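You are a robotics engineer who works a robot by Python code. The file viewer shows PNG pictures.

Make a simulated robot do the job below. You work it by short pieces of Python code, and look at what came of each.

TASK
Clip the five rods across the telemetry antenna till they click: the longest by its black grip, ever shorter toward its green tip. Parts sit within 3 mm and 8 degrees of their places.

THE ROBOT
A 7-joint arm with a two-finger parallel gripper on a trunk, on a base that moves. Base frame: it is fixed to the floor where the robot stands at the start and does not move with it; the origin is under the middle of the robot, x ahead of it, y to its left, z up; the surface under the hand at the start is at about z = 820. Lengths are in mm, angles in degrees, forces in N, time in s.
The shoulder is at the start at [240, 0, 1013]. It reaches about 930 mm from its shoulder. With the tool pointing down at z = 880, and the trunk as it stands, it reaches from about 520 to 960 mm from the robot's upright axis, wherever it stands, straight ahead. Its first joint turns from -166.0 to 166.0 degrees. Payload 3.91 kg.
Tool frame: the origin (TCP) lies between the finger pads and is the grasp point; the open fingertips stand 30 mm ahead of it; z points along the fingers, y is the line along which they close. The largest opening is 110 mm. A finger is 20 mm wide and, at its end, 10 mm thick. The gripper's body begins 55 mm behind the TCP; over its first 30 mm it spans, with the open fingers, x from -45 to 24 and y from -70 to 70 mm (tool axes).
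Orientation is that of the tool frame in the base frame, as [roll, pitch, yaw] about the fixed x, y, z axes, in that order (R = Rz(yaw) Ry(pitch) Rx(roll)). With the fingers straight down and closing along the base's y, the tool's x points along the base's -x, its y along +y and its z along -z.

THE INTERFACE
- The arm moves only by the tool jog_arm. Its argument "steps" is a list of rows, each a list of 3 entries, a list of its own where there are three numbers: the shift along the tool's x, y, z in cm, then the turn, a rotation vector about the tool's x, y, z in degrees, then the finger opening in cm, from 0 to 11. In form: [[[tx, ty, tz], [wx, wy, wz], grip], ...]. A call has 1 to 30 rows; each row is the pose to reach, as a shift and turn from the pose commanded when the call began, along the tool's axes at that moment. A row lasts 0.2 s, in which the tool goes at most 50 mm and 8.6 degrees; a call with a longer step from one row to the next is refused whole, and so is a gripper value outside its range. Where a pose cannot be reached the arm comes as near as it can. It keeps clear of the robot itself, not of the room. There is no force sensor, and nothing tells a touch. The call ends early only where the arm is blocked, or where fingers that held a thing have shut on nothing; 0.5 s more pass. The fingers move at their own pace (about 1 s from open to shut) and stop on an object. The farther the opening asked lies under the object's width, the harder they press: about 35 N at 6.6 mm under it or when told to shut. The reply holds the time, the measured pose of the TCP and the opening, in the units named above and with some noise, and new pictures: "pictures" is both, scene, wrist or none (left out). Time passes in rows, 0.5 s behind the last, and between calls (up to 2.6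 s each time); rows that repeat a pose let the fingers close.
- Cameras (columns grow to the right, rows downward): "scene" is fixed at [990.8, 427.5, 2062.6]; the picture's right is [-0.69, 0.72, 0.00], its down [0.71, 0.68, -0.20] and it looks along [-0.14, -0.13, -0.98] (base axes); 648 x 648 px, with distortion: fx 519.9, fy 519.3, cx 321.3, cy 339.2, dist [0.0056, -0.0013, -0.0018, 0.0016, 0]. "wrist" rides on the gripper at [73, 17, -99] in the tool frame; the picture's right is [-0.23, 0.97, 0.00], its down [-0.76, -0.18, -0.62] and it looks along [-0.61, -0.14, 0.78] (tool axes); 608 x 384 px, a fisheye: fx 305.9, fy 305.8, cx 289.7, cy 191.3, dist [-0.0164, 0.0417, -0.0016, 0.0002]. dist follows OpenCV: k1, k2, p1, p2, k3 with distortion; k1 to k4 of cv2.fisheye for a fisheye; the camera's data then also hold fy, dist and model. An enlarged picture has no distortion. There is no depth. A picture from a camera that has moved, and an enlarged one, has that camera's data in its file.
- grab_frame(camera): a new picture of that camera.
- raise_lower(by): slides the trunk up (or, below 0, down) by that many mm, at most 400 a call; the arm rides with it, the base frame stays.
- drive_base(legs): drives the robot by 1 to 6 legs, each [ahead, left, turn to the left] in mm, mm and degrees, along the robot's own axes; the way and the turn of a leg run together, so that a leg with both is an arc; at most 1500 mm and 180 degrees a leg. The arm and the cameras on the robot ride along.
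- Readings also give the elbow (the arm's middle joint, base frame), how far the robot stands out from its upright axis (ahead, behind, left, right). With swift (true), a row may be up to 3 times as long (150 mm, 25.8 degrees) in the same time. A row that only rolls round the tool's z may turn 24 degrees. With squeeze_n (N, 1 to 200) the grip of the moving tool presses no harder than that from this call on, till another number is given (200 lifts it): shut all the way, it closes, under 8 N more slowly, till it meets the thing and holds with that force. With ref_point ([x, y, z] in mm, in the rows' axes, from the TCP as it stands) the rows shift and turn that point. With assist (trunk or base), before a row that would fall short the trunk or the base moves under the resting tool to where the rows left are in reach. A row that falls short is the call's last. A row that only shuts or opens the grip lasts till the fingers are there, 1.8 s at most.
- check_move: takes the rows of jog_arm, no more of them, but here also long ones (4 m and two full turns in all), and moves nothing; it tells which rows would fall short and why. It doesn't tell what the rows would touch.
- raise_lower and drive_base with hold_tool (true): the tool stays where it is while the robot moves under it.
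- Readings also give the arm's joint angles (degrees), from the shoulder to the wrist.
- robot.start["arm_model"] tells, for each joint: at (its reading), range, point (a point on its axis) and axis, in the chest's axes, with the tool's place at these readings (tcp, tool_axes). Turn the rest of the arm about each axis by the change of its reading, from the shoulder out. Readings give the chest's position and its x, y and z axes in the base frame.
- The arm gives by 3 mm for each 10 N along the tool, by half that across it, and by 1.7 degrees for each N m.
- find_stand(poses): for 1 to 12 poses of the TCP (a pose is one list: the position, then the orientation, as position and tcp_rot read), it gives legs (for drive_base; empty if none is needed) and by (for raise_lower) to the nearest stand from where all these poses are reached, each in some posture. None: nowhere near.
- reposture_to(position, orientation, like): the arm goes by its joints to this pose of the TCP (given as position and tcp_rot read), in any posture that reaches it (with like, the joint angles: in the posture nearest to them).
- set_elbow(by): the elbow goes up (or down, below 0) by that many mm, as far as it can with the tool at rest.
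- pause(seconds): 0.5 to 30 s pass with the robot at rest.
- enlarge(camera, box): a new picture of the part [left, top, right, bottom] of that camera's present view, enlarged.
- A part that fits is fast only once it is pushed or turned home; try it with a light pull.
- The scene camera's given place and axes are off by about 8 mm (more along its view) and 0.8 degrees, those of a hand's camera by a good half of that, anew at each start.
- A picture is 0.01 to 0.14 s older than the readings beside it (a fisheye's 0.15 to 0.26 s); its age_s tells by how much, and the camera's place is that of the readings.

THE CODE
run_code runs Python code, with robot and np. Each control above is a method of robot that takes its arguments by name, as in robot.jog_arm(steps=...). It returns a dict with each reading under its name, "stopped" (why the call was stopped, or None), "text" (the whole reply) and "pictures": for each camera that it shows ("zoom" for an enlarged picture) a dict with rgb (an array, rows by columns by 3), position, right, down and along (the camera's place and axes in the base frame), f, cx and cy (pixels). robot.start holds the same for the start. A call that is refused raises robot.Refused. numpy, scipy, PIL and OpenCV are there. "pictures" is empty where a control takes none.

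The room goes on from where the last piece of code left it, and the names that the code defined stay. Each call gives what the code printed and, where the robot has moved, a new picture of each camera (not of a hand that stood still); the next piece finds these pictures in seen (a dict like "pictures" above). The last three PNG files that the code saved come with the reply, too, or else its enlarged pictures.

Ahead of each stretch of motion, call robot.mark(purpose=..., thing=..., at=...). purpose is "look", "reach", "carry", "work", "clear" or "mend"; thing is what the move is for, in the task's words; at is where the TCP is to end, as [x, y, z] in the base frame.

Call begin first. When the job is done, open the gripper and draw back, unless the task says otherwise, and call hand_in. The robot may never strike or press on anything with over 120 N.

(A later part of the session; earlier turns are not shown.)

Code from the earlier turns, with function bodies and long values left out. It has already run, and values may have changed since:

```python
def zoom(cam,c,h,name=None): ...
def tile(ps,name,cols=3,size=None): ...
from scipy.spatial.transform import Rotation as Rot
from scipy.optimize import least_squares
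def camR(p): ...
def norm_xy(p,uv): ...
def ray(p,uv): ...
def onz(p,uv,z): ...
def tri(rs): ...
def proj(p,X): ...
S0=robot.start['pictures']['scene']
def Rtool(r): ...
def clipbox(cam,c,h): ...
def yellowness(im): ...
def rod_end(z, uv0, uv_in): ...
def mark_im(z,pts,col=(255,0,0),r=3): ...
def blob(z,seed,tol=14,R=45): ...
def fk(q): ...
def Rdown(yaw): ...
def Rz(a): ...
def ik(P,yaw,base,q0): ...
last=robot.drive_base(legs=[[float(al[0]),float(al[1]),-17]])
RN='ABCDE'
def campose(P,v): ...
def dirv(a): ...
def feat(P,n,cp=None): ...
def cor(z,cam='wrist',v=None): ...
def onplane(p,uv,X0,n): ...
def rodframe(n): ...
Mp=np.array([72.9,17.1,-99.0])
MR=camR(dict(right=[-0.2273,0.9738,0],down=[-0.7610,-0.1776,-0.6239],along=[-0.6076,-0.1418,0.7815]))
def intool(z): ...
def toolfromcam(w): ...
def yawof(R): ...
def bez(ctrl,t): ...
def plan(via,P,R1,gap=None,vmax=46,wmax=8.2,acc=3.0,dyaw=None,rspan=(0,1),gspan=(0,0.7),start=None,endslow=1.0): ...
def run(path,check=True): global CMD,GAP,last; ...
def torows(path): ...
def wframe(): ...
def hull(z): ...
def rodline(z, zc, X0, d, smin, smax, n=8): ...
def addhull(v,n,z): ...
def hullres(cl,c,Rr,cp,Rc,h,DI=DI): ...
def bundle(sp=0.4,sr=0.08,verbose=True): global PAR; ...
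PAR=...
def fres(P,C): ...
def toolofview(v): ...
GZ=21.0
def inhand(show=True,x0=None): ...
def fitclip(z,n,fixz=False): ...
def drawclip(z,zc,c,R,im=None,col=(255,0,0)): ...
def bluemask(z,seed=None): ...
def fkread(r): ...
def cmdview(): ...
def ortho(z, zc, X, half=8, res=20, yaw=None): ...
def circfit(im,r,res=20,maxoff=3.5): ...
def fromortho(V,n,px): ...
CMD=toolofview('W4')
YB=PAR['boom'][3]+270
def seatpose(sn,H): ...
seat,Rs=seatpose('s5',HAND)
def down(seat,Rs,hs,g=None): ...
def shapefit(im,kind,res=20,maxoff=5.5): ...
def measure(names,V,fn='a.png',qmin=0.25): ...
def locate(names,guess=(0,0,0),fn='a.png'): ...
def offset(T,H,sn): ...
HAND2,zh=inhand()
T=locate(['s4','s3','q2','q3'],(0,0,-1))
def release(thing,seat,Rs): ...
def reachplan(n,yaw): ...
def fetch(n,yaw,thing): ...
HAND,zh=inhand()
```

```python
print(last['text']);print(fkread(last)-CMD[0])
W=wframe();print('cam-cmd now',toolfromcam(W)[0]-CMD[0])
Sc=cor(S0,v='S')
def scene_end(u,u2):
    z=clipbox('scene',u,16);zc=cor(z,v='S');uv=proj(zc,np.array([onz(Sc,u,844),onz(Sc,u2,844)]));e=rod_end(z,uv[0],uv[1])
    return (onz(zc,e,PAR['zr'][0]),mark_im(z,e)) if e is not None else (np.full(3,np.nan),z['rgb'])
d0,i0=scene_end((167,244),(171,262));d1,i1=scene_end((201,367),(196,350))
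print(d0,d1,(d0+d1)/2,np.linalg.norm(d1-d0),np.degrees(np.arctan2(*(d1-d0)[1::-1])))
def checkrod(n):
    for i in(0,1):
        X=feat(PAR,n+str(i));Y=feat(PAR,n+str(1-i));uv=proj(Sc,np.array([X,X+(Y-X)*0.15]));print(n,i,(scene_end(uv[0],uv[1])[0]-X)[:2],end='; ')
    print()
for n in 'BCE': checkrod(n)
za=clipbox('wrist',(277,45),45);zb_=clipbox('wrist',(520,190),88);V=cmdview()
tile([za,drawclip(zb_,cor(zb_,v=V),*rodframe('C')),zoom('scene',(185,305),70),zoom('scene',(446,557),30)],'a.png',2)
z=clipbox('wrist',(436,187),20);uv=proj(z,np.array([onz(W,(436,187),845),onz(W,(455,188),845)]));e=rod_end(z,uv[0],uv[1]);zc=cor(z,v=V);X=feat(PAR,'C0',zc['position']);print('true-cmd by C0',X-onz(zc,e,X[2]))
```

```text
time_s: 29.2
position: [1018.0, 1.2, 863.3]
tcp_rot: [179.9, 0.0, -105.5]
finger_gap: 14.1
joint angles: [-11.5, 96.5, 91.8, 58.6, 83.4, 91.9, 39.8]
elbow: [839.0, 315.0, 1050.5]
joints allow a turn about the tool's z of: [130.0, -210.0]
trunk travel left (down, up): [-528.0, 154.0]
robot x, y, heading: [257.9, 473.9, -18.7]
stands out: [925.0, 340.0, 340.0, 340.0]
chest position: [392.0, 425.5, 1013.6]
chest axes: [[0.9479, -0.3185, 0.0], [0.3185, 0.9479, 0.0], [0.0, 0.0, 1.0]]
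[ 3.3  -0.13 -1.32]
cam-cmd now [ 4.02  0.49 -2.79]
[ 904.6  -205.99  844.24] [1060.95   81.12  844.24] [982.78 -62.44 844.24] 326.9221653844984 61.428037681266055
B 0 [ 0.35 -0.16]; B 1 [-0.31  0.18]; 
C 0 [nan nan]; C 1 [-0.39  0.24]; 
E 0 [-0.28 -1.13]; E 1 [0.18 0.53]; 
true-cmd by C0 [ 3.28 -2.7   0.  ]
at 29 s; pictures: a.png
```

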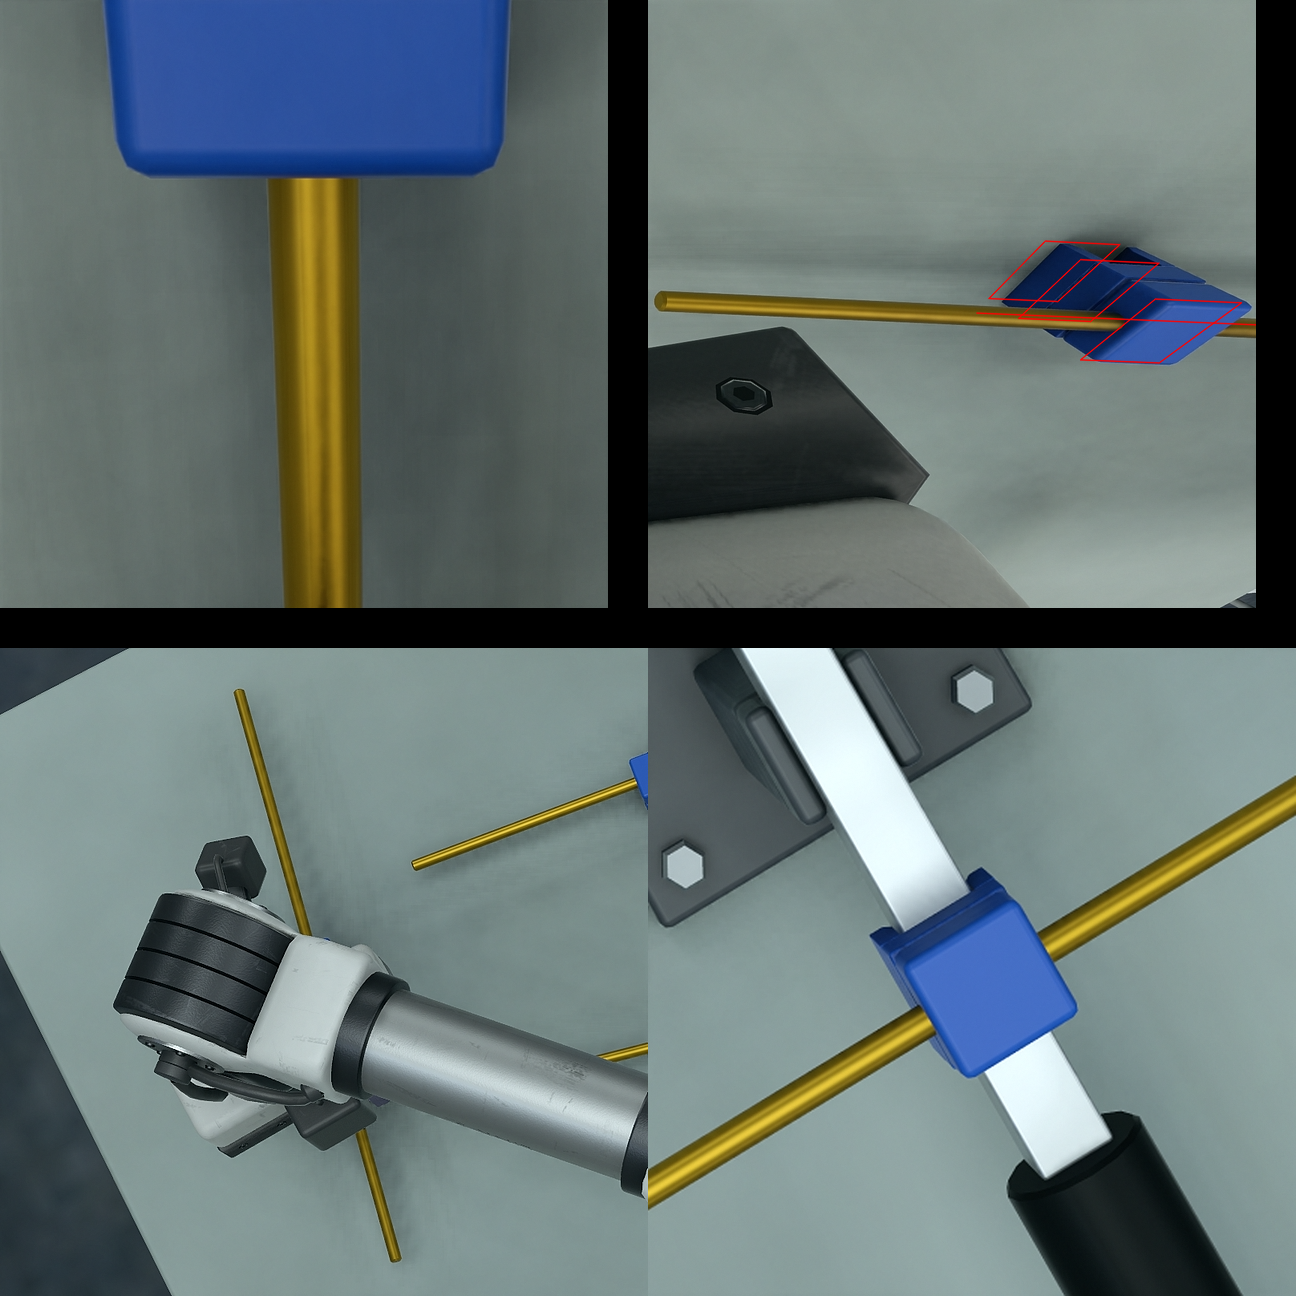

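```python
CUR={n:PAR[n].copy() for n in RN};CUR['D']=np.array([982.8,-62.3,61.43,325.2])
def rodframe(n):
    x,y,a,L=CUR[n];return np.array([x,y,PAR['zr'][0]]),Rz(a)
c,R=rodframe('D');hov=c+[0,0,GZ+42];p0=CMD[0]
path=[(p0.copy(),CMD[1],48.)]+plan([p0+[0,0,42],hov+[10,20,6]],hov,Rdown(CUR['D'][2]+180),vmax=26,rspan=(0.3,1),start=(p0,CMD[1],48.))
robot.mark(purpose='mend',thing='second longest rod: grip anew after it slid away',at=(c+[0,0,GZ]).round(1).tolist())
run(path);print(fkread(last)-CMD[0])
def seeclip(n):
    V=cmdview();c,R=rodframe(n);w=cor(wframe(),v=V);uv=proj(w,c+[0,0,-8])[0]
    z=clipbox('wrist',uv,55);zc=cor(z,v=V);h=norm_xy(z,hull(z));cp,Rc=zc['position'],camR(zc)
    s=least_squares(lambda x:np.r_[hullres(PAR['clip'],c+x[:3],Rz(x[3])@R,cp,Rc,h)/0.15,x[2]/3],np.zeros(4));x=s.x
    z2=clipbox('wrist',(280,120),120);zc2=cor(z2,v=V);d=-(Rz(x[3])@R)[:,0]
    xy=norm_xy(z2,np.vstack([q for q in[rodline(z2,zc2,c+x[:3],d,18,55,5),rodline(z2,zc2,c+x[:3],d,-100,-26,6)] if len(q)]))
    def f(x):
        Rr=Rz(x[3])@R;N=np.cross(np.c_[xy,np.ones(len(xy))]@Rc.T,Rr[:,0]);N/=np.linalg.norm(N,axis=1)[:,None]
        return np.r_[hullres(PAR['clip'],c+x[:3],Rr,cp,Rc,h)/0.15,N@(c+x[:3]-cp)/0.1,x[2]/3]
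    s=least_squares(f,x);print(n,'seen - expected',s.x,'cost',round(s.cost,1))
    tile([drawclip(z,zc,c+s.x[:3],Rz(s.x[3])@R)],'a.png',1)
    return c+s.x[:3],CUR[n][2]+s.x[3]+180
cc,yy=seeclip('D')
```

```text
rows 8 stopped None t 31.8 gap 48.2 q [-1.4, 99.4, 90.5, 49.3, 82.3, 95.8, 51.3] trunk [391.9, 425.5, 1013.6]
  cmd [982.8  -62.3  907.24] 241.43 read-cmd [ 5.5   1.9  -0.94] cam-cmd [ 5.49  1.9  -0.43] rot read [0.01 0.22 0.27] cam [0.1  0.21 0.43]
[5.   2.12 0.46]
D seen - expected [-4.7  -3.19 -0.33 -0.69] cost 1.7
at 32 s; pictures: scene, wrist, a.png
```

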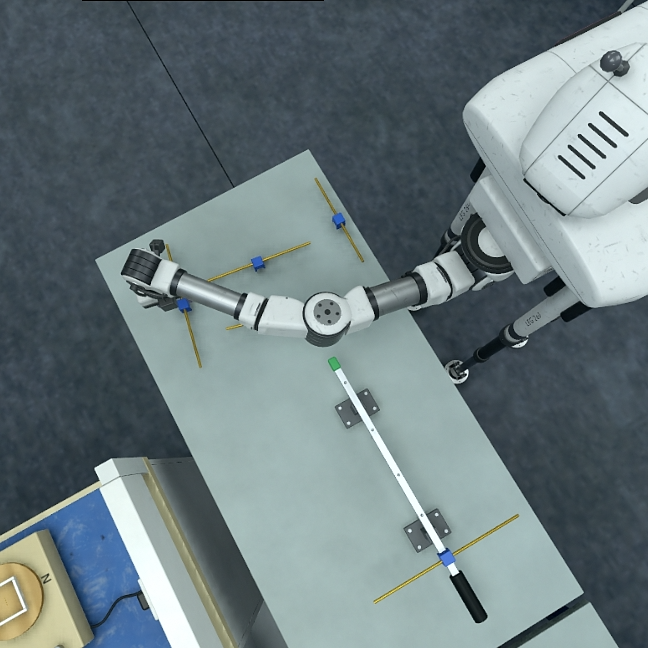

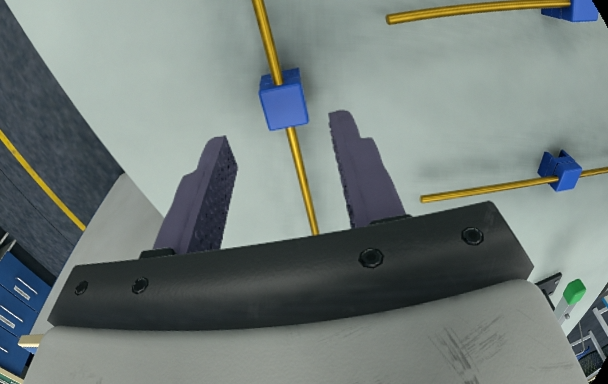

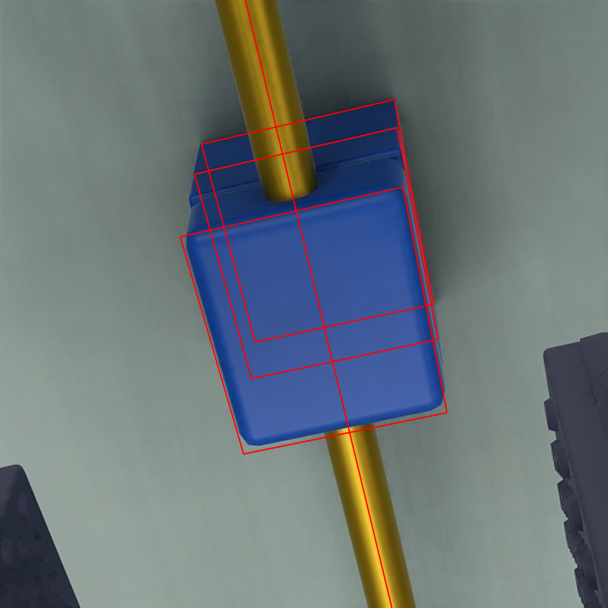

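```python
def grip(cc,yy):
    tgt=cc+[0,0,GZ]
    path=plan([tgt+[0,0,30]],tgt,Rdown(yy),gap=40,vmax=18,rspan=(0,0.6))
    path+=[(path[-1][0],path[-1][1],14.)]
    run(path)
grip(cc,yy)
HAND,zh=inhand();tile([zh],'a.png',1)
```

```text
rows 7 stopped None t 34.0 gap 23.5 q [-2.0, 96.1, 92.1, 52.3, 83.8, 92.2, 50.3] trunk [392.0, 425.5, 1013.6]
  cmd [978.1  -65.49 864.92] 240.74 read-cmd [ 3.2   0.89 -3.02] cam-cmd [ 3.08  0.39 -3.77] rot read [0.01 0.22 0.06] cam [0.03 0.21 0.01]
in hand [-3.01  0.37 16.84  0.01 -0.1  -0.58] +- [0.24 0.07 0.31 0.19 0.4  0.08] cost 6.7
at 34 s; pictures: scene, wrist, a.png
```

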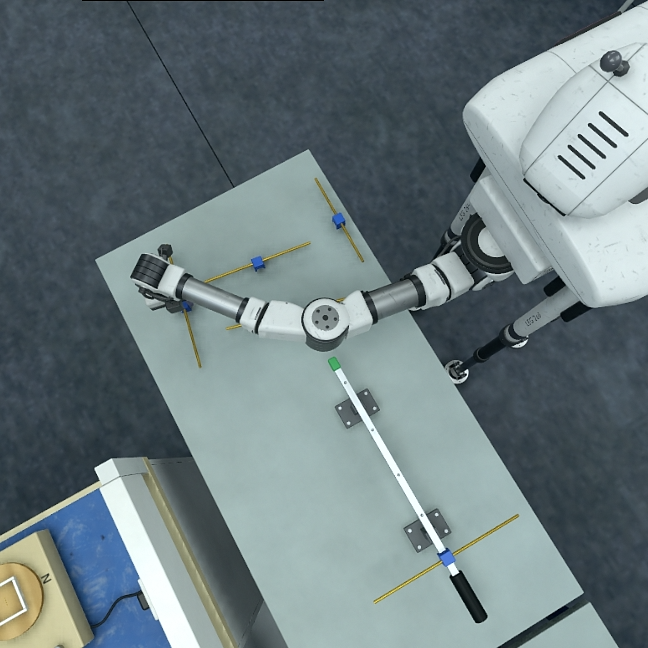

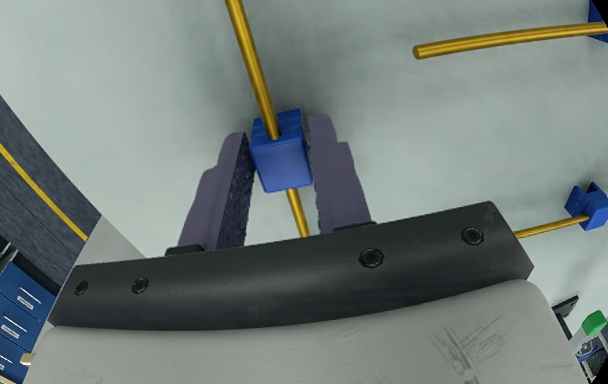

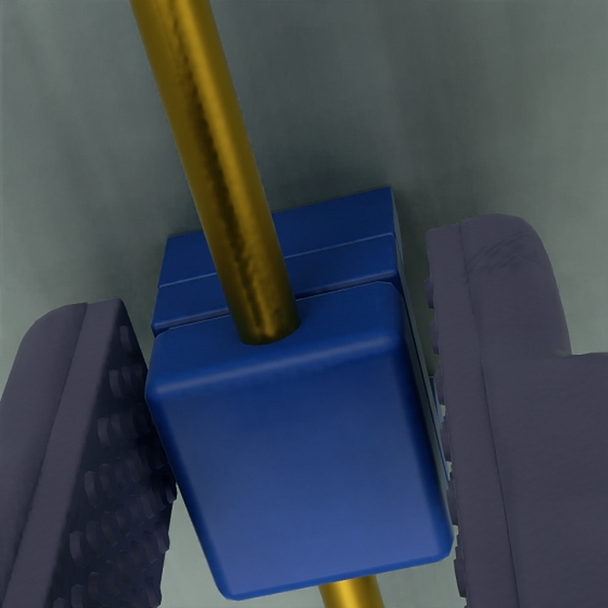

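```python
Rc_=Rot.from_rotvec(np.radians([0.17,0.05,0.2])).as_matrix();s5=feat(PAR,'s5')+[0,0,60]
CMD=[s5+Rc_@(CMD[0]-s5)+[0.5,-0.1,0],Rc_@CMD[1]];print(CMD[0],last['position'])
def carry(sn,thing,H):
    seat,Rs=seatpose(sn,H);tgt=seat+[0,0,60];p0=CMD[0]
    d=tgt-p0;d[2]=0;d/=np.linalg.norm(d)
    path=plan([p0+[0,0,130],p0+[0,0,170],tgt-d*50+[0,0,45]],tgt,Rs,vmax=42,wmax=7.5,acc=3.5,rspan=(0.12,0.9),endslow=2.2)
    print(len(path),np.array([p[0] for p in path]).round(0)[::3].tolist())
    ck=robot.check_move(steps=torows(path));print(ck['text']);assert 'every row' in ck['text']
    robot.mark(purpose='carry',thing=thing,at=seat.round(1).tolist())
    run(path);print('fk-cmd',fkread(last)-CMD[0])
carry('s4','second longest rod',HAND)
HAND,zh=inhand(x0=HAND)
T=locate(['s4','s3','s2','q2','q3','p2','p3']);offset(T,HAND,'s4')
tile([clipbox('wrist',(280,125),75)],'b.png',1)
```

```text
[981.39 -65.31 862.47] [981.3, -64.6, 861.9]
25 [[981.0, -65.0, 869.0], [981.0, -41.0, 953.0], [977.0, 75.0, 998.0], [972.0, 200.0, 1012.0], [968.0, 325.0, 1016.0], [963.0, 451.0, 1014.0], [959.0, 569.0, 1006.0], [957.0, 643.0, 994.0], [956.0, 667.0, 985.0]]
every row is in reach
rows 25 stopped None t 39.4 gap 23.5 q [-93.9, 104.1, 78.6, 86.5, 76.1, 101.7, 3.8] trunk [392.0, 425.5, 1013.0]
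  cmd [955.96 666.82 984.52] 342.35 read-cmd [ 0.64  1.48 -0.82] cam-cmd [ 1.23  1.08 -1.43] rot read [-0.16 -0.16 -0.15] cam [-0.22 -0.06 -0.26]
fk-cmd [1.22 1.56 0.29]
in hand [-2.95  0.01 16.83  0.06 -0.33 -0.4 ] +- [0.24 0.07 0.31 0.19 0.4  0.09] cost 5.9
seen ['s4', 's3', 's2', 'q3'] true-cmd [-0.62 -0.19 -0.22 -0.23 -0.05 -0.19] cost 2.0
clip off its seat (across, along, up) [-0.47 -0.1  59.78]
at 39 s; pictures: scene, wrist, a.png, b.png
```

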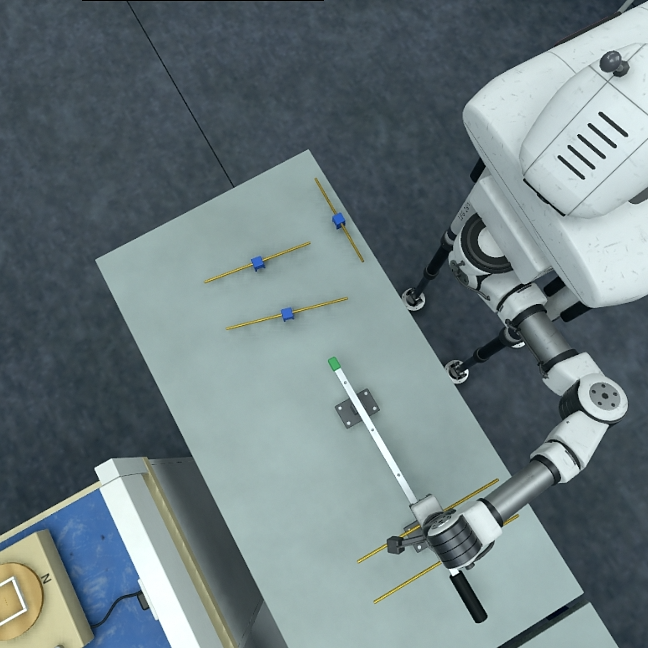

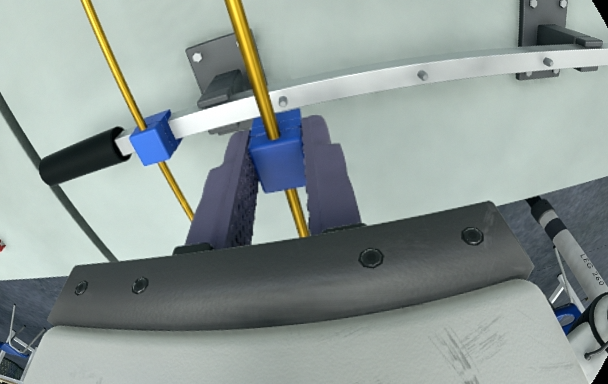

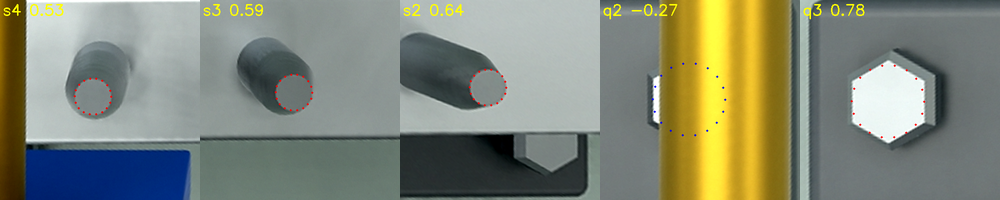

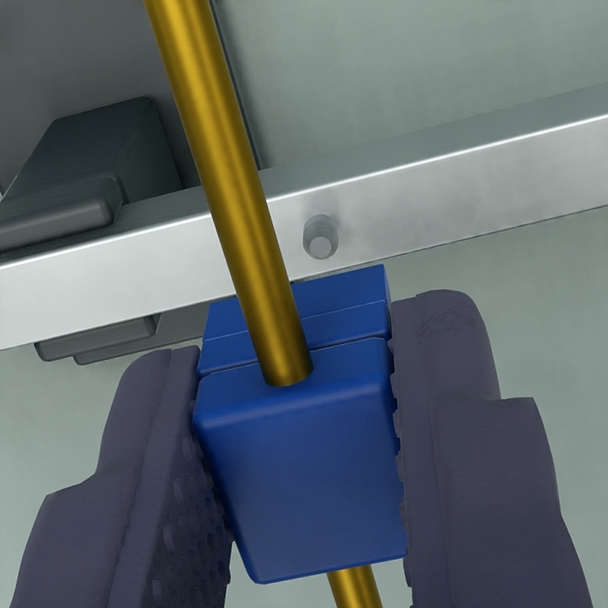

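```python
def placedfit(sn,T,h=42):
    V=dict(cam='wrist',p=T[0]+T[1]@Mp,R=T[1]@MR);c=feat(PAR,sn)+[0,0,7];R=Rz(YB);w=cor(wframe(),v=V)
    z=clipbox('wrist',proj(w,c+[0,0,-8])[0],h);zc=cor(z,v=V);hh=norm_xy(z,hull(z))
    s=least_squares(lambda x:np.r_[hullres(PAR['clip'],c+R@x[:3],R,zc['position'],camR(zc),hh)/0.15,x[1]/0.3],np.zeros(3),loss='cauchy');print(sn,'placed off',s.x,round(s.cost,1))
    return drawclip(z,zc,c,R)
tile([placedfit('s5',T)],'b.png',1)
def place(sn,thing,T,H):
    global CMD,seat,Rs
    CMD=[T[0],CMD[1]];seat,Rs=seatpose(sn,H)
    run(down(seat,Rs,[54,42,29,19,13,9,6,3.5,1.5]))
    return seat,Rs
def press(thing):
    robot.mark(purpose='work',thing=thing+': press its clip home',at=seat.round(1).tolist())
    run(down(seat,Rs,[-2,-5.5,-8,-9]))
place('s4','second longest rod',T,HAND)
H2,zh=inhand(x0=HAND);T=locate(['s3','s2','q2','q3']);d=offset(T,H2,'s4')
if d[2]<4.5 and np.hypot(d[0],d[1])<1.6:
    press('second longest rod')
    H2,zh=inhand(x0=HAND);T=locate(['s3','s2','q2','q3'],(0,0,9.5));d=offset(T,H2,'s4')
```

```text
s5 placed off [ 0.26 -0.18  0.38] 1.0
rows 9 stopped None t 41.4 gap 23.5 q [-95.0, 99.9, 82.4, 90.4, 79.7, 97.2, 2.1] trunk [391.9, 425.3, 1013.1]
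  cmd [955.85 666.48 926.01] 342.53 read-cmd [-0.25  1.32  1.59] cam-cmd [1.18 1.28 0.27] rot read [-0.47 -0.17  0.06] cam [-0.38 -0.24 -0.02]
in hand [-2.92  0.01 16.81  0.09 -0.31 -0.38] +- [0.24 0.07 0.31 0.19 0.4  0.09] cost 6.8
seen ['s3', 'q2', 'q3'] true-cmd [ 0.28  0.1   2.54 -0.06 -0.02 -0.07] cost 0.5
clip off its seat (across, along, up) [0.29 0.16 4.06]
rows 4 stopped None t 42.5 gap 23.5 q [-95.0, 99.8, 82.5, 90.6, 79.9, 96.9, 1.9] trunk [391.5, 426.0, 1012.6]
  cmd [955.85 666.48 915.51] 342.53 read-cmd [-0.05  0.32 10.79] cam-cmd [ 0.96 -0.93  9.85] rot read [-0.22 -0.35  0.07] cam [-0.32 -0.38  0.08]
in hand [-2.98 -0.01 16.86  0.1  -0.48 -0.27] +- [0.24 0.07 0.31 0.19 0.4  0.09] cost 7.4
seen ['s3', 'q2', 'q3'] true-cmd [ 0.85 -0.19  9.82 -0.03 -0.01 -0.03] cost 0.1
clip off its seat (across, along, up) [0.81 0.1  0.8 ]
at 43 s; pictures: scene, wrist, b.png, a.png
```

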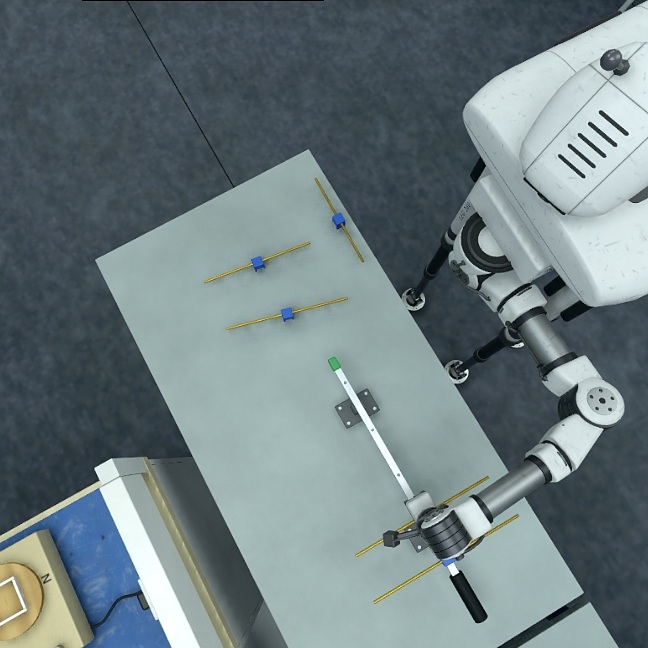

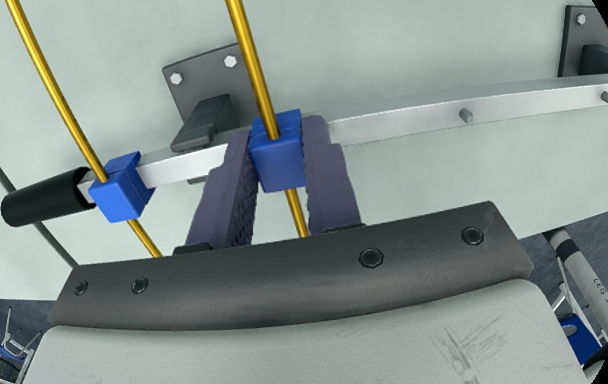

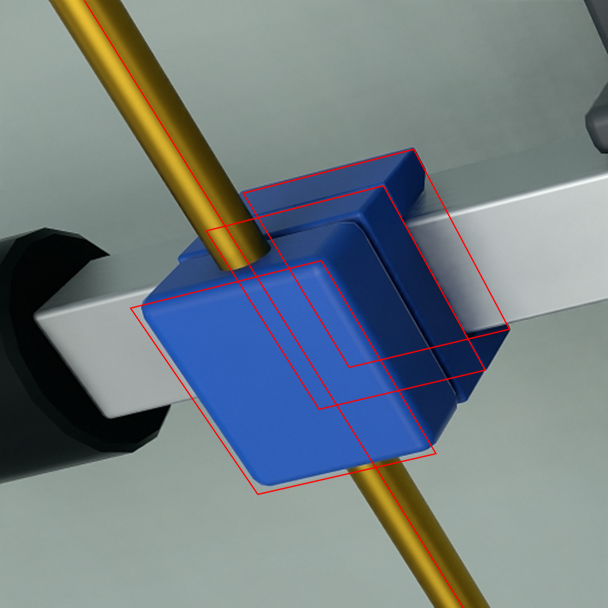

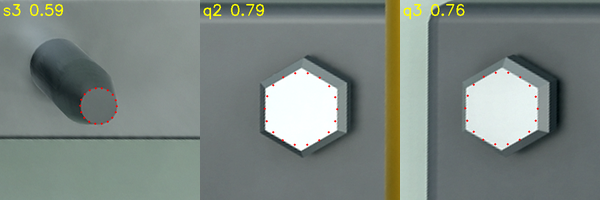

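```python
def pull(thing):
    robot.mark(purpose='work',thing=thing+': light pull to check the clip',at=(seat+[0,0,3.3]).round(1).tolist())
    run(down(seat,Rs,[-4,1,3,3.3]))
pull('second longest rod')
H2,zh=inhand(x0=HAND);T=locate(['s3','s2','q2','q3'],(0,0,-2));d=offset(T,H2,'s4')
```

```text
rows 4 stopped None t 43.4 gap 23.5 q [-95.1, 99.9, 82.4, 90.8, 79.8, 96.9, 1.8] trunk [392.0, 424.9, 1012.3]
  cmd [955.85 666.48 927.81] 342.53 read-cmd [ 0.05  0.32 -1.51] cam-cmd [ 1.05 -0.87 -2.49] rot read [-0.19 -0.26  0.17] cam [-0.33 -0.33  0.1 ]
in hand [-3.   -0.02 16.83  0.05 -0.42 -0.22] +- [0.24 0.07 0.31 0.19 0.4  0.09] cost 6.4
seen ['s3', 'q2', 'q3'] true-cmd [ 0.84 -0.2  -2.47 -0.03 -0.01 -0.03] cost 0.2
clip off its seat (across, along, up) [0.8  0.08 0.83]
at 43 s; pictures: scene, wrist, a.png
```

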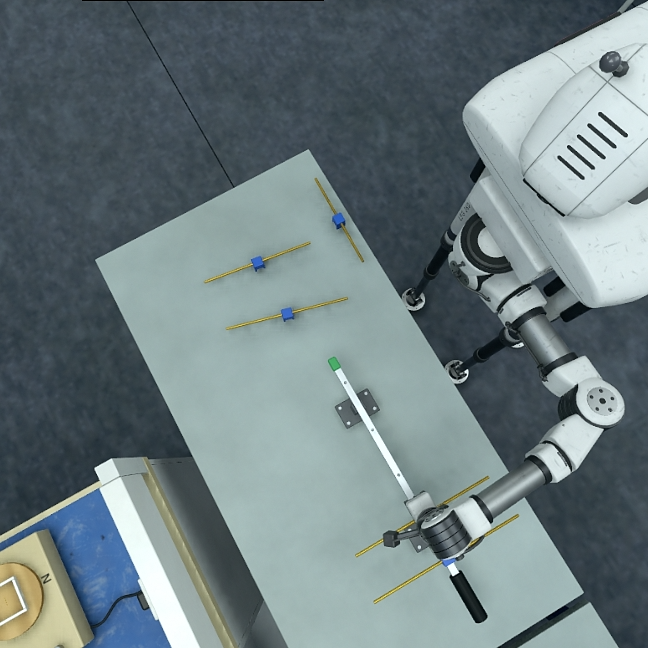

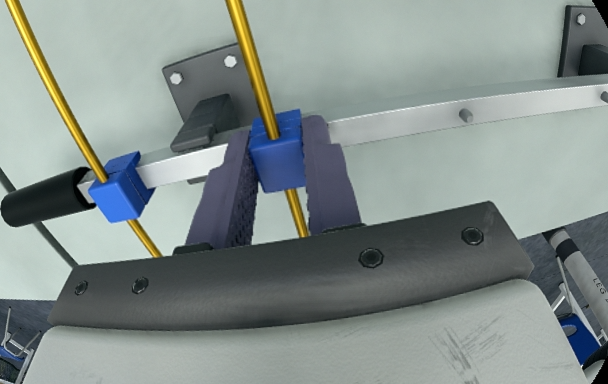

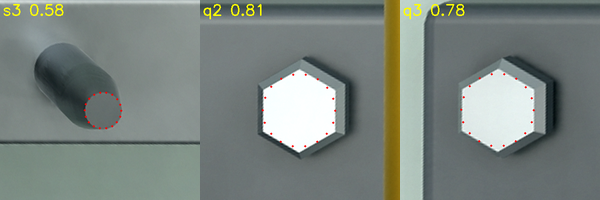

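```python
def approach(n,thing):
    c,R=rodframe(n);hov=c+[0,0,GZ+42];p0=CMD[0]
    path=plan([p0+[0,0,25],np.r_[0.7*hov[:2]+0.3*p0[:2],1000],hov+[0,0,60]],hov,Rdown(CUR[n][2]+180),gap=48.,vmax=42,wmax=7.5,acc=3.0,rspan=(0.06,0.85),endslow=2.5)
    print(len(path),np.array([p[0] for p in path]).round(0)[::2].tolist())
    ck=robot.check_move(steps=torows(path));print(ck['text']);assert 'every row' in ck['text']
    robot.mark(purpose='reach',thing=thing,at=(c+[0,0,GZ]).round(1).tolist());run(path);print('fk-cmd',fkread(last)-CMD[0])
release('second longest rod',seat,Rs)
checkrod('C')
approach('C','middle rod')
cc,yy=seeclip('C')
tile([zoom('scene',(434,536),45)],'b.png',1)
```

```text
rows 6 stopped None t 45.4 gap 44.2 q [-94.2, 102.0, 79.7, 88.2, 78.3, 100.4, 2.6] trunk [391.0, 426.0, 1014.0]
  cmd [955.85 666.48 960.51] 342.53 read-cmd [0.75 1.52 1.09] cam-cmd [1.55 1.12 1.96] rot read [ 0.1  -0.03  0.17] cam [ 0.06 -0.15  0.09]
C 0 [ 0.37 -0.17]; C 1 [-0.36  0.22]; 
19 [[955.0, 661.0, 965.0], [942.0, 608.0, 976.0], [922.0, 528.0, 981.0], [902.0, 447.0, 982.0], [882.0, 367.0, 980.0], [863.0, 287.0, 973.0], [845.0, 213.0, 960.0], [832.0, 163.0, 941.0], [827.0, 140.0, 919.0], [826.0, 138.0, 907.0]]
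every row is in reach
rows 19 stopped None t 49.5 gap 47.1 q [-42.6, 108.2, 85.5, 117.3, 71.8, 85.4, -61.4] trunk [391.0, 426.0, 1014.3]
  cmd [826.01 137.64 907.24] 327.99 read-cmd [-0.71  1.26 -0.24] cam-cmd [ 0.15  0.67 -2.73] rot read [-0.14 -0.03  0.21] cam [-0.23 -0.08  0.25]
fk-cmd [-1.48  1.53  0.39]
C seen - expected [-0.32 -0.54 -1.65 -0.22] cost 1.7
at 50 s; pictures: scene, wrist, a.png, b.png
```

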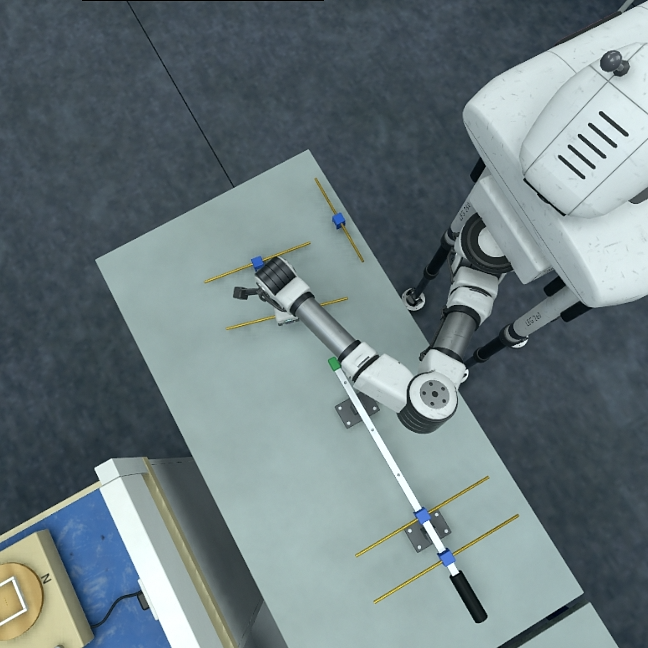

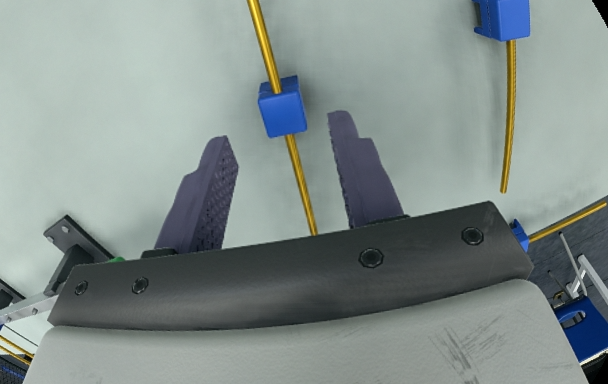

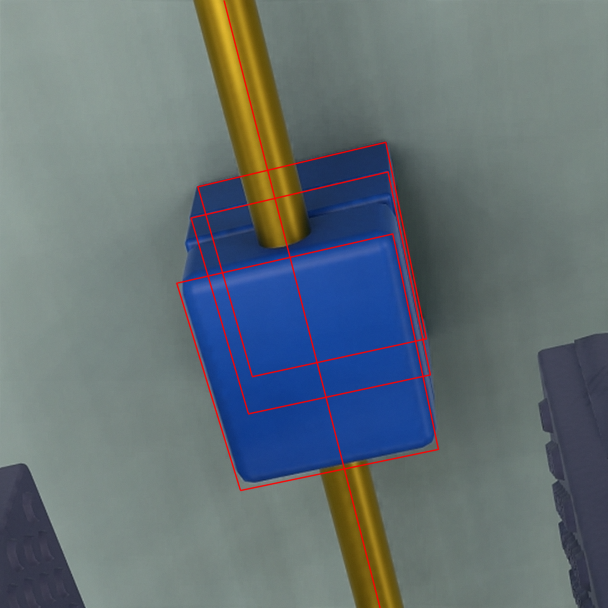

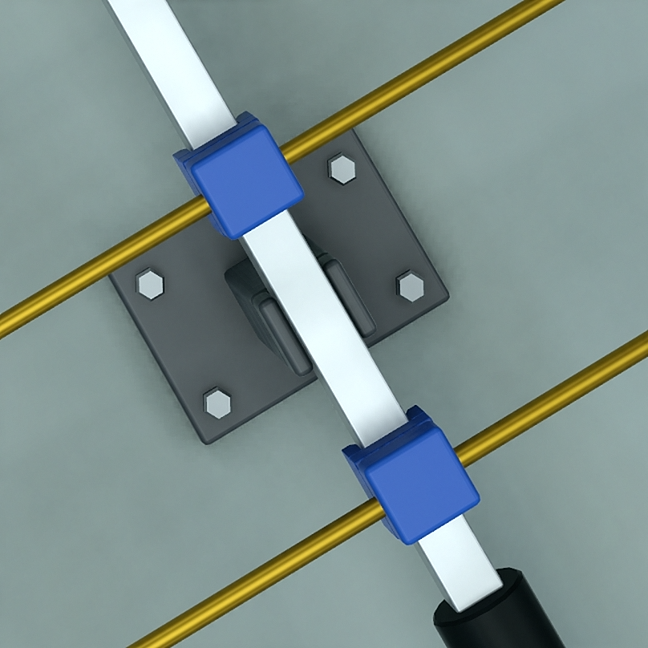

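```python
cc[2]=PAR['zr'][0]-0.3
grip(cc,yy)
HAND,zh=inhand()
assert 22<last['finger_gap']<25 and 16.5<HAND[2]<24 and abs(HAND[0])<4
carry('s3','middle rod',HAND)
HAND,zh=inhand(x0=HAND)
T=locate(['s3','s2','s1','q2','q3','p2','p3']);offset(T,HAND,'s3')
tile([clipbox('wrist',(280,125),75),placedfit('s4',T)],'b.png',2)
```

```text
rows 7 stopped None t 51.7 gap 23.1 q [-41.8, 105.6, 90.4, 118.6, 76.5, 82.1, -62.3] trunk [391.0, 426.0, 1014.3]
  cmd [825.69 137.1  864.94] 327.77 read-cmd [0.71 1.1  1.76] cam-cmd [ 0.15  0.71 -1.02] rot read [-0.14 -0.03  0.13] cam [-0.25 -0.05  0.11]
in hand [ 0.08  0.04 19.69  0.06 -0.38 -0.15] +- [0.24 0.07 0.32 0.19 0.4  0.08] cost 7.9
19 [[826.0, 137.0, 871.0], [829.0, 151.0, 955.0], [852.0, 255.0, 1010.0], [880.0, 375.0, 1018.0], [905.0, 487.0, 1012.0], [920.0, 555.0, 998.0], [925.0, 577.0, 987.0]]
every row is in reach
rows 19 stopped None t 55.9 gap 23.0 q [-94.7, 105.4, 76.0, 101.7, 71.8, 100.1, -11.9] trunk [391.0, 426.0, 1014.4]
  cmd [925.09 576.55 987.37] 342.78 read-cmd [ 2.41  1.75 -0.57] cam-cmd [ 1.98 -0.11 -0.75] rot read [ 0.03  0.1  -0.08] cam [ 0.04 -0.01 -0.05]
fk-cmd [ 0.81  2.05 -0.5 ]
in hand [ 0.06 -0.03 19.76 -0.02 -0.37 -0.08] +- [0.24 0.07 0.32 0.19 0.4  0.08] cost 9.8
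seen ['s3', 's2', 's1', 'q2', 'q3'] true-cmd [-0.06 -0.16 -1.85  0.09 -0.04 -0.03] cost 0.6
clip off its seat (across, along, up) [-0.03 -0.06 58.08]
s4 placed off [ 0.45 -0.6   0.99] 3.0
at 56 s; pictures: scene, wrist, a.png, b.png
```

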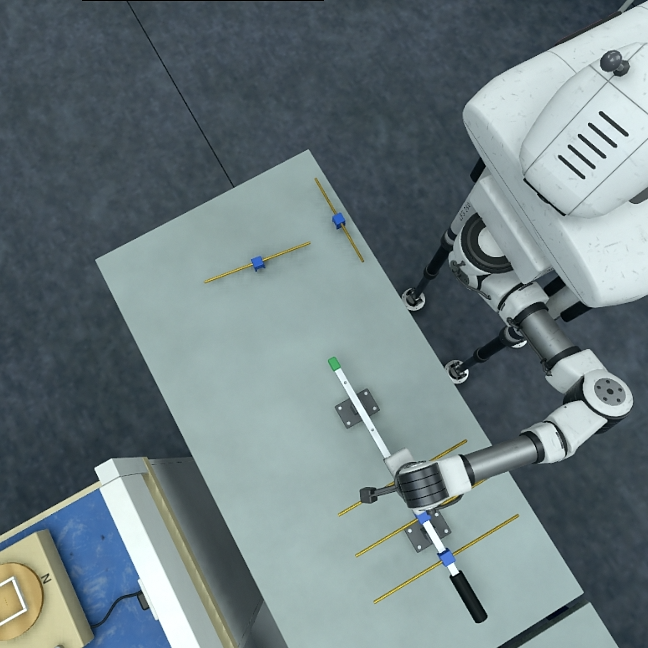

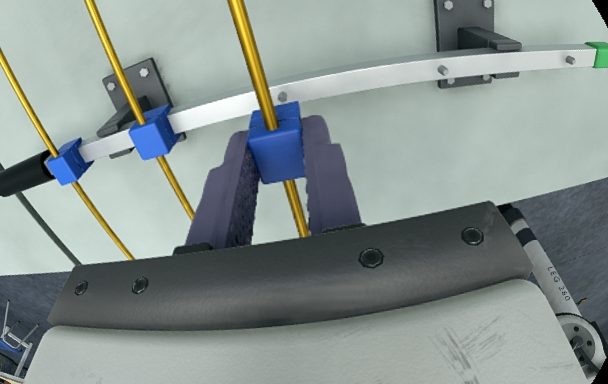

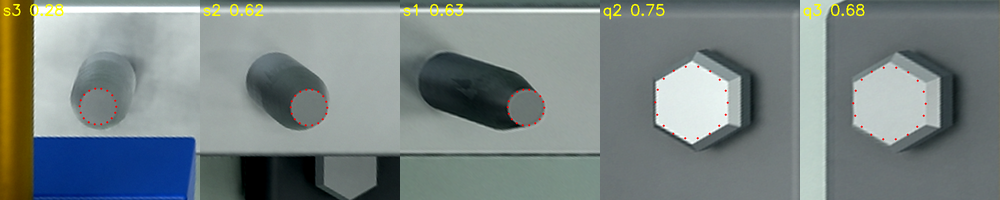

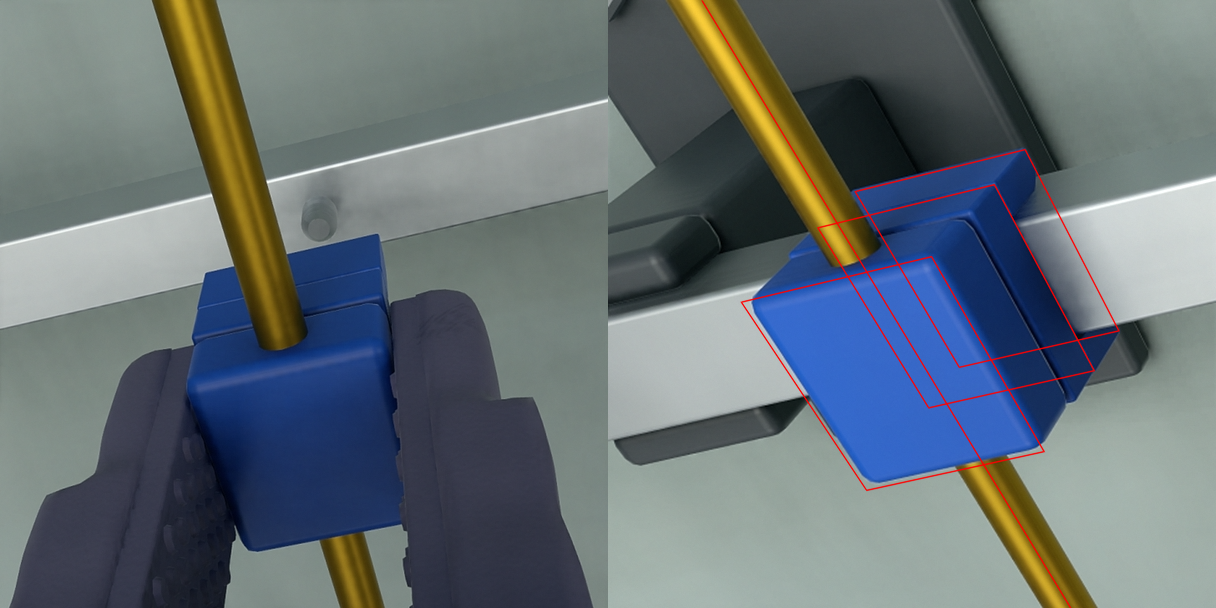

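```python
def clipon(sn,thing,names):
    global T
    place(sn,thing,T,HAND)
    H2,zh=inhand(x0=HAND);T=locate(names,(0,0,2));d=offset(T,H2,sn)
    assert d[2]<5 and np.hypot(d[0],d[1])<1.8
    press(thing)
    H2,zh=inhand(x0=HAND);T=locate(names,(0,0,9.5));d=offset(T,H2,sn)
    assert d[2]<1.7
    pull(thing)
    H2,zh=inhand(x0=HAND);T=locate(names,(0,0,-2.5));d2=offset(T,H2,sn);print('rise under the pull',d2[2]-d[2])
clipon('s3','middle rod',['s2','s1','q2','q3','p2','p3'])
```

```text
rows 9 stopped None t 58.0 gap 23.0 q [-95.5, 101.5, 80.7, 105.7, 76.4, 95.6, -13.1] trunk [390.9, 425.9, 1014.4]
  cmd [925.09 576.5  928.94] 342.86 read-cmd [0.31 1.2  0.66] cam-cmd [ 1.44  0.79 -0.06] rot read [ 0.   -0.   -0.06] cam [ 0.14 -0.11 -0.11]
in hand [ 0.06 -0.03 19.78  0.06 -0.3  -0.07] +- [0.24 0.07 0.32 0.19 0.4  0.08] cost 7.6
seen ['s2', 'q2', 'p2', 'p3'] true-cmd [ 0.23  0.41  2.94 -0.01 -0.08  0.01] cost 1.3
clip off its seat (across, along, up) [0.16 0.47 4.41]
rows 4 stopped None t 58.9 gap 23.1 q [-95.4, 101.3, 80.9, 105.6, 76.6, 95.4, -13.1] trunk [390.4, 424.7, 1015.0]
  cmd [925.09 576.5  918.44] 342.86 read-cmd [ 0.71  0.8  10.16] cam-cmd [ 1.34 -0.99  9.51] rot read [-0.15 -0.16 -0.06] cam [-0.21 -0.19 -0.03]
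in hand [ 0.06 -0.02 19.78  0.04 -0.31 -0.07] +- [0.24 0.07 0.32 0.19 0.4  0.08] cost 8.3
seen ['s2', 'q2', 'p2', 'p3'] true-cmd [ 0.47 -0.14  9.69 -0.05 -0.08 -0.02] cost 1.5
clip off its seat (across, along, up) [ 0.56 -0.    0.67]
rows 4 stopped None t 59.8 gap 23.1 q [-95.6, 101.5, 80.7, 105.8, 76.3, 95.5, -13.1] trunk [392.9, 425.1, 1014.2]
  cmd [925.09 576.5  930.74] 342.86 read-cmd [ 0.81  0.9  -2.14] cam-cmd [ 1.33 -1.05 -2.74] rot read [-0.1   0.03 -0.26] cam [-0.24 -0.12 -0.04]
in hand [ 0.08 -0.01 19.73  0.05 -0.31 -0.07] +- [0.24 0.07 0.32 0.19 0.4  0.08] cost 8.4
seen ['s2', 'q2', 'p2', 'p3'] true-cmd [ 0.41 -0.15 -2.61 -0.09 -0.07 -0.04] cost 1.1
clip off its seat (across, along, up) [ 0.53 -0.07  0.71]
rise under the pull 0.04433438165335701
at 60 s; pictures: scene, wrist, a.png
```

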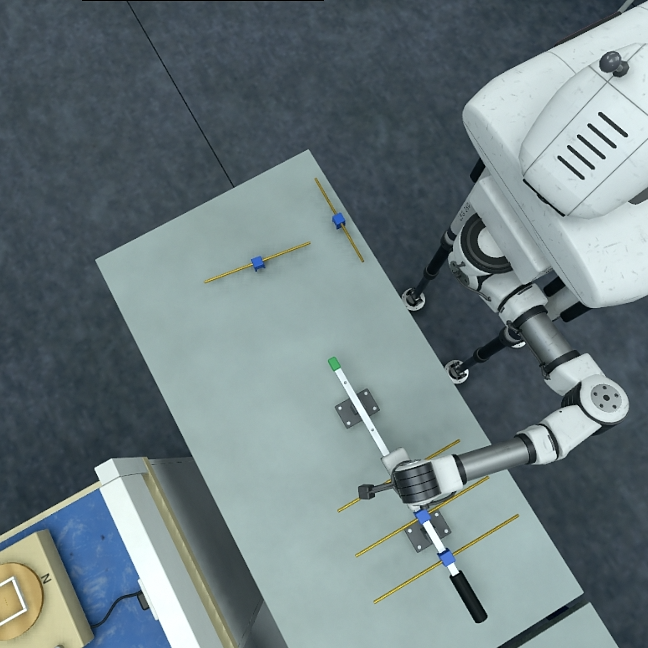

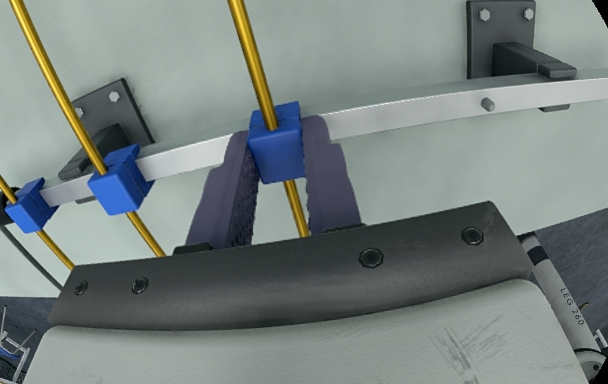

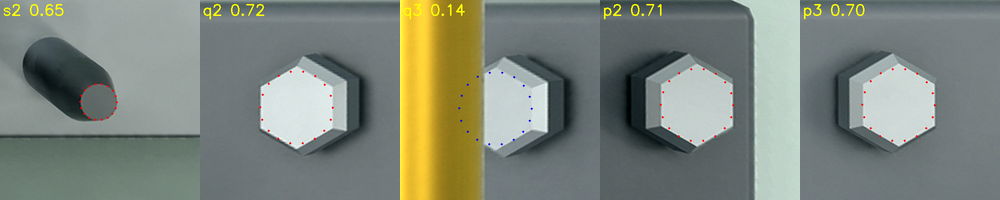

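```python
release('middle rod',seat,Rs)
checkrod('B')
approach('B','second shortest rod')
cc,yy=seeclip('B')
assert np.linalg.norm(cc-rodframe('B')[0])<6
cc[2]=PAR['zr'][0]+0.6
grip(cc,yy)
HAND,zh=inhand()
assert 22<last['finger_gap']<25 and 16.5<HAND[2]<24 and abs(HAND[0])<4
carry('s2','second shortest rod',HAND)
HAND,zh=inhand(x0=HAND)
T=locate(['s2','s1','q2','q3','p2','p3']);offset(T,HAND,'s2')
tile([clipbox('wrist',(280,125),75),placedfit('s3',T)],'b.png',2)
```

```text
rows 6 stopped None t 61.8 gap 44.3 q [-95.1, 104.1, 77.6, 103.3, 73.2, 98.2, -12.3] trunk [392.3, 426.2, 1014.5]
  cmd [925.09 576.5  963.44] 342.86 read-cmd [1.81 0.4  3.06] cam-cmd [ 2.15 -0.56  2.85] rot read [-0.1   0.03 -0.26] cam [-0.16 -0.18 -0.08]
B 0 [ 0.35 -0.16]; B 1 [-0.31  0.18]; 
21 [[924.0, 572.0, 968.0], [912.0, 522.0, 977.0], [893.0, 444.0, 982.0], [874.0, 366.0, 984.0], [855.0, 289.0, 983.0], [836.0, 211.0, 979.0], [817.0, 133.0, 971.0], [800.0, 65.0, 957.0], [789.0, 18.0, 939.0], [784.0, -4.0, 918.0], [783.0, -6.0, 907.0]]
every row is in reach
rows 21 stopped None t 66.3 gap 47.1 q [-17.8, 106.9, 88.8, 102.0, 73.1, 87.7, -77.6] trunk [392.3, 426.2, 1014.8]
  cmd [783.08  -6.21 907.24] 334.93 read-cmd [1.12 0.91 2.36] cam-cmd [1.91 1.22 1.3 ] rot read [0.04 0.09 0.07] cam [-0.01  0.05  0.05]
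fk-cmd [1.72 2.09 3.4 ]
B seen - expected [-1.02 -0.89 -4.37 -0.07] cost 3.0
rows 7 stopped None t 68.5 gap 22.8 q [-17.5, 104.3, 92.5, 103.8, 76.9, 84.1, -78.9] trunk [392.3, 426.2, 1014.8]
  cmd [782.06  -7.1  865.84] 334.86 read-cmd [1.04 0.4  3.06] cam-cmd [0.74 1.88 3.02] rot read [-0.08 -0.18  0.14] cam [-0.29 -0.21  0.16]
in hand [ 0.15  0.02 23.71  0.01 -0.54 -0.08] +- [0.24 0.07 0.34 0.19 0.39 0.08] cost 8.6
20 [[782.0, -7.0, 872.0], [786.0, 8.0, 955.0], [810.0, 112.0, 1009.0], [837.0, 231.0, 1021.0], [864.0, 349.0, 1018.0], [884.0, 432.0, 1007.0], [892.0, 469.0, 993.0]]
every row is in reach
rows 20 stopped None t 73.0 gap 22.8 q [-89.9, 105.7, 71.4, 113.8, 68.0, 99.6, -29.7] trunk [392.3, 426.2, 1014.0]
  cmd [892.71 471.17 991.39] 342.86 read-cmd [ 0.99  0.13 -0.79] cam-cmd [2.36 0.61 0.58] rot read [-0.21 -0.35 -0.16] cam [-0.16 -0.3  -0.11]
fk-cmd [1.34 2.1  0.8 ]
in hand [ 0.02 -0.04 23.88 -0.06 -0.37  0.02] +- [0.24 0.07 0.34 0.19 0.4  0.08] cost 11.2
seen ['s2', 's1', 'q2', 'q3', 'p2', 'p3'] true-cmd [-0.15  0.78 -0.61 -0.04 -0.44 -0.05] cost 3.0
clip off its seat (across, along, up) [-0.19  0.8  59.23]
s3 placed off [ 0.09 -0.19  0.22] 1.3
at 73 s; pictures: scene, wrist, a.png, b.png
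```

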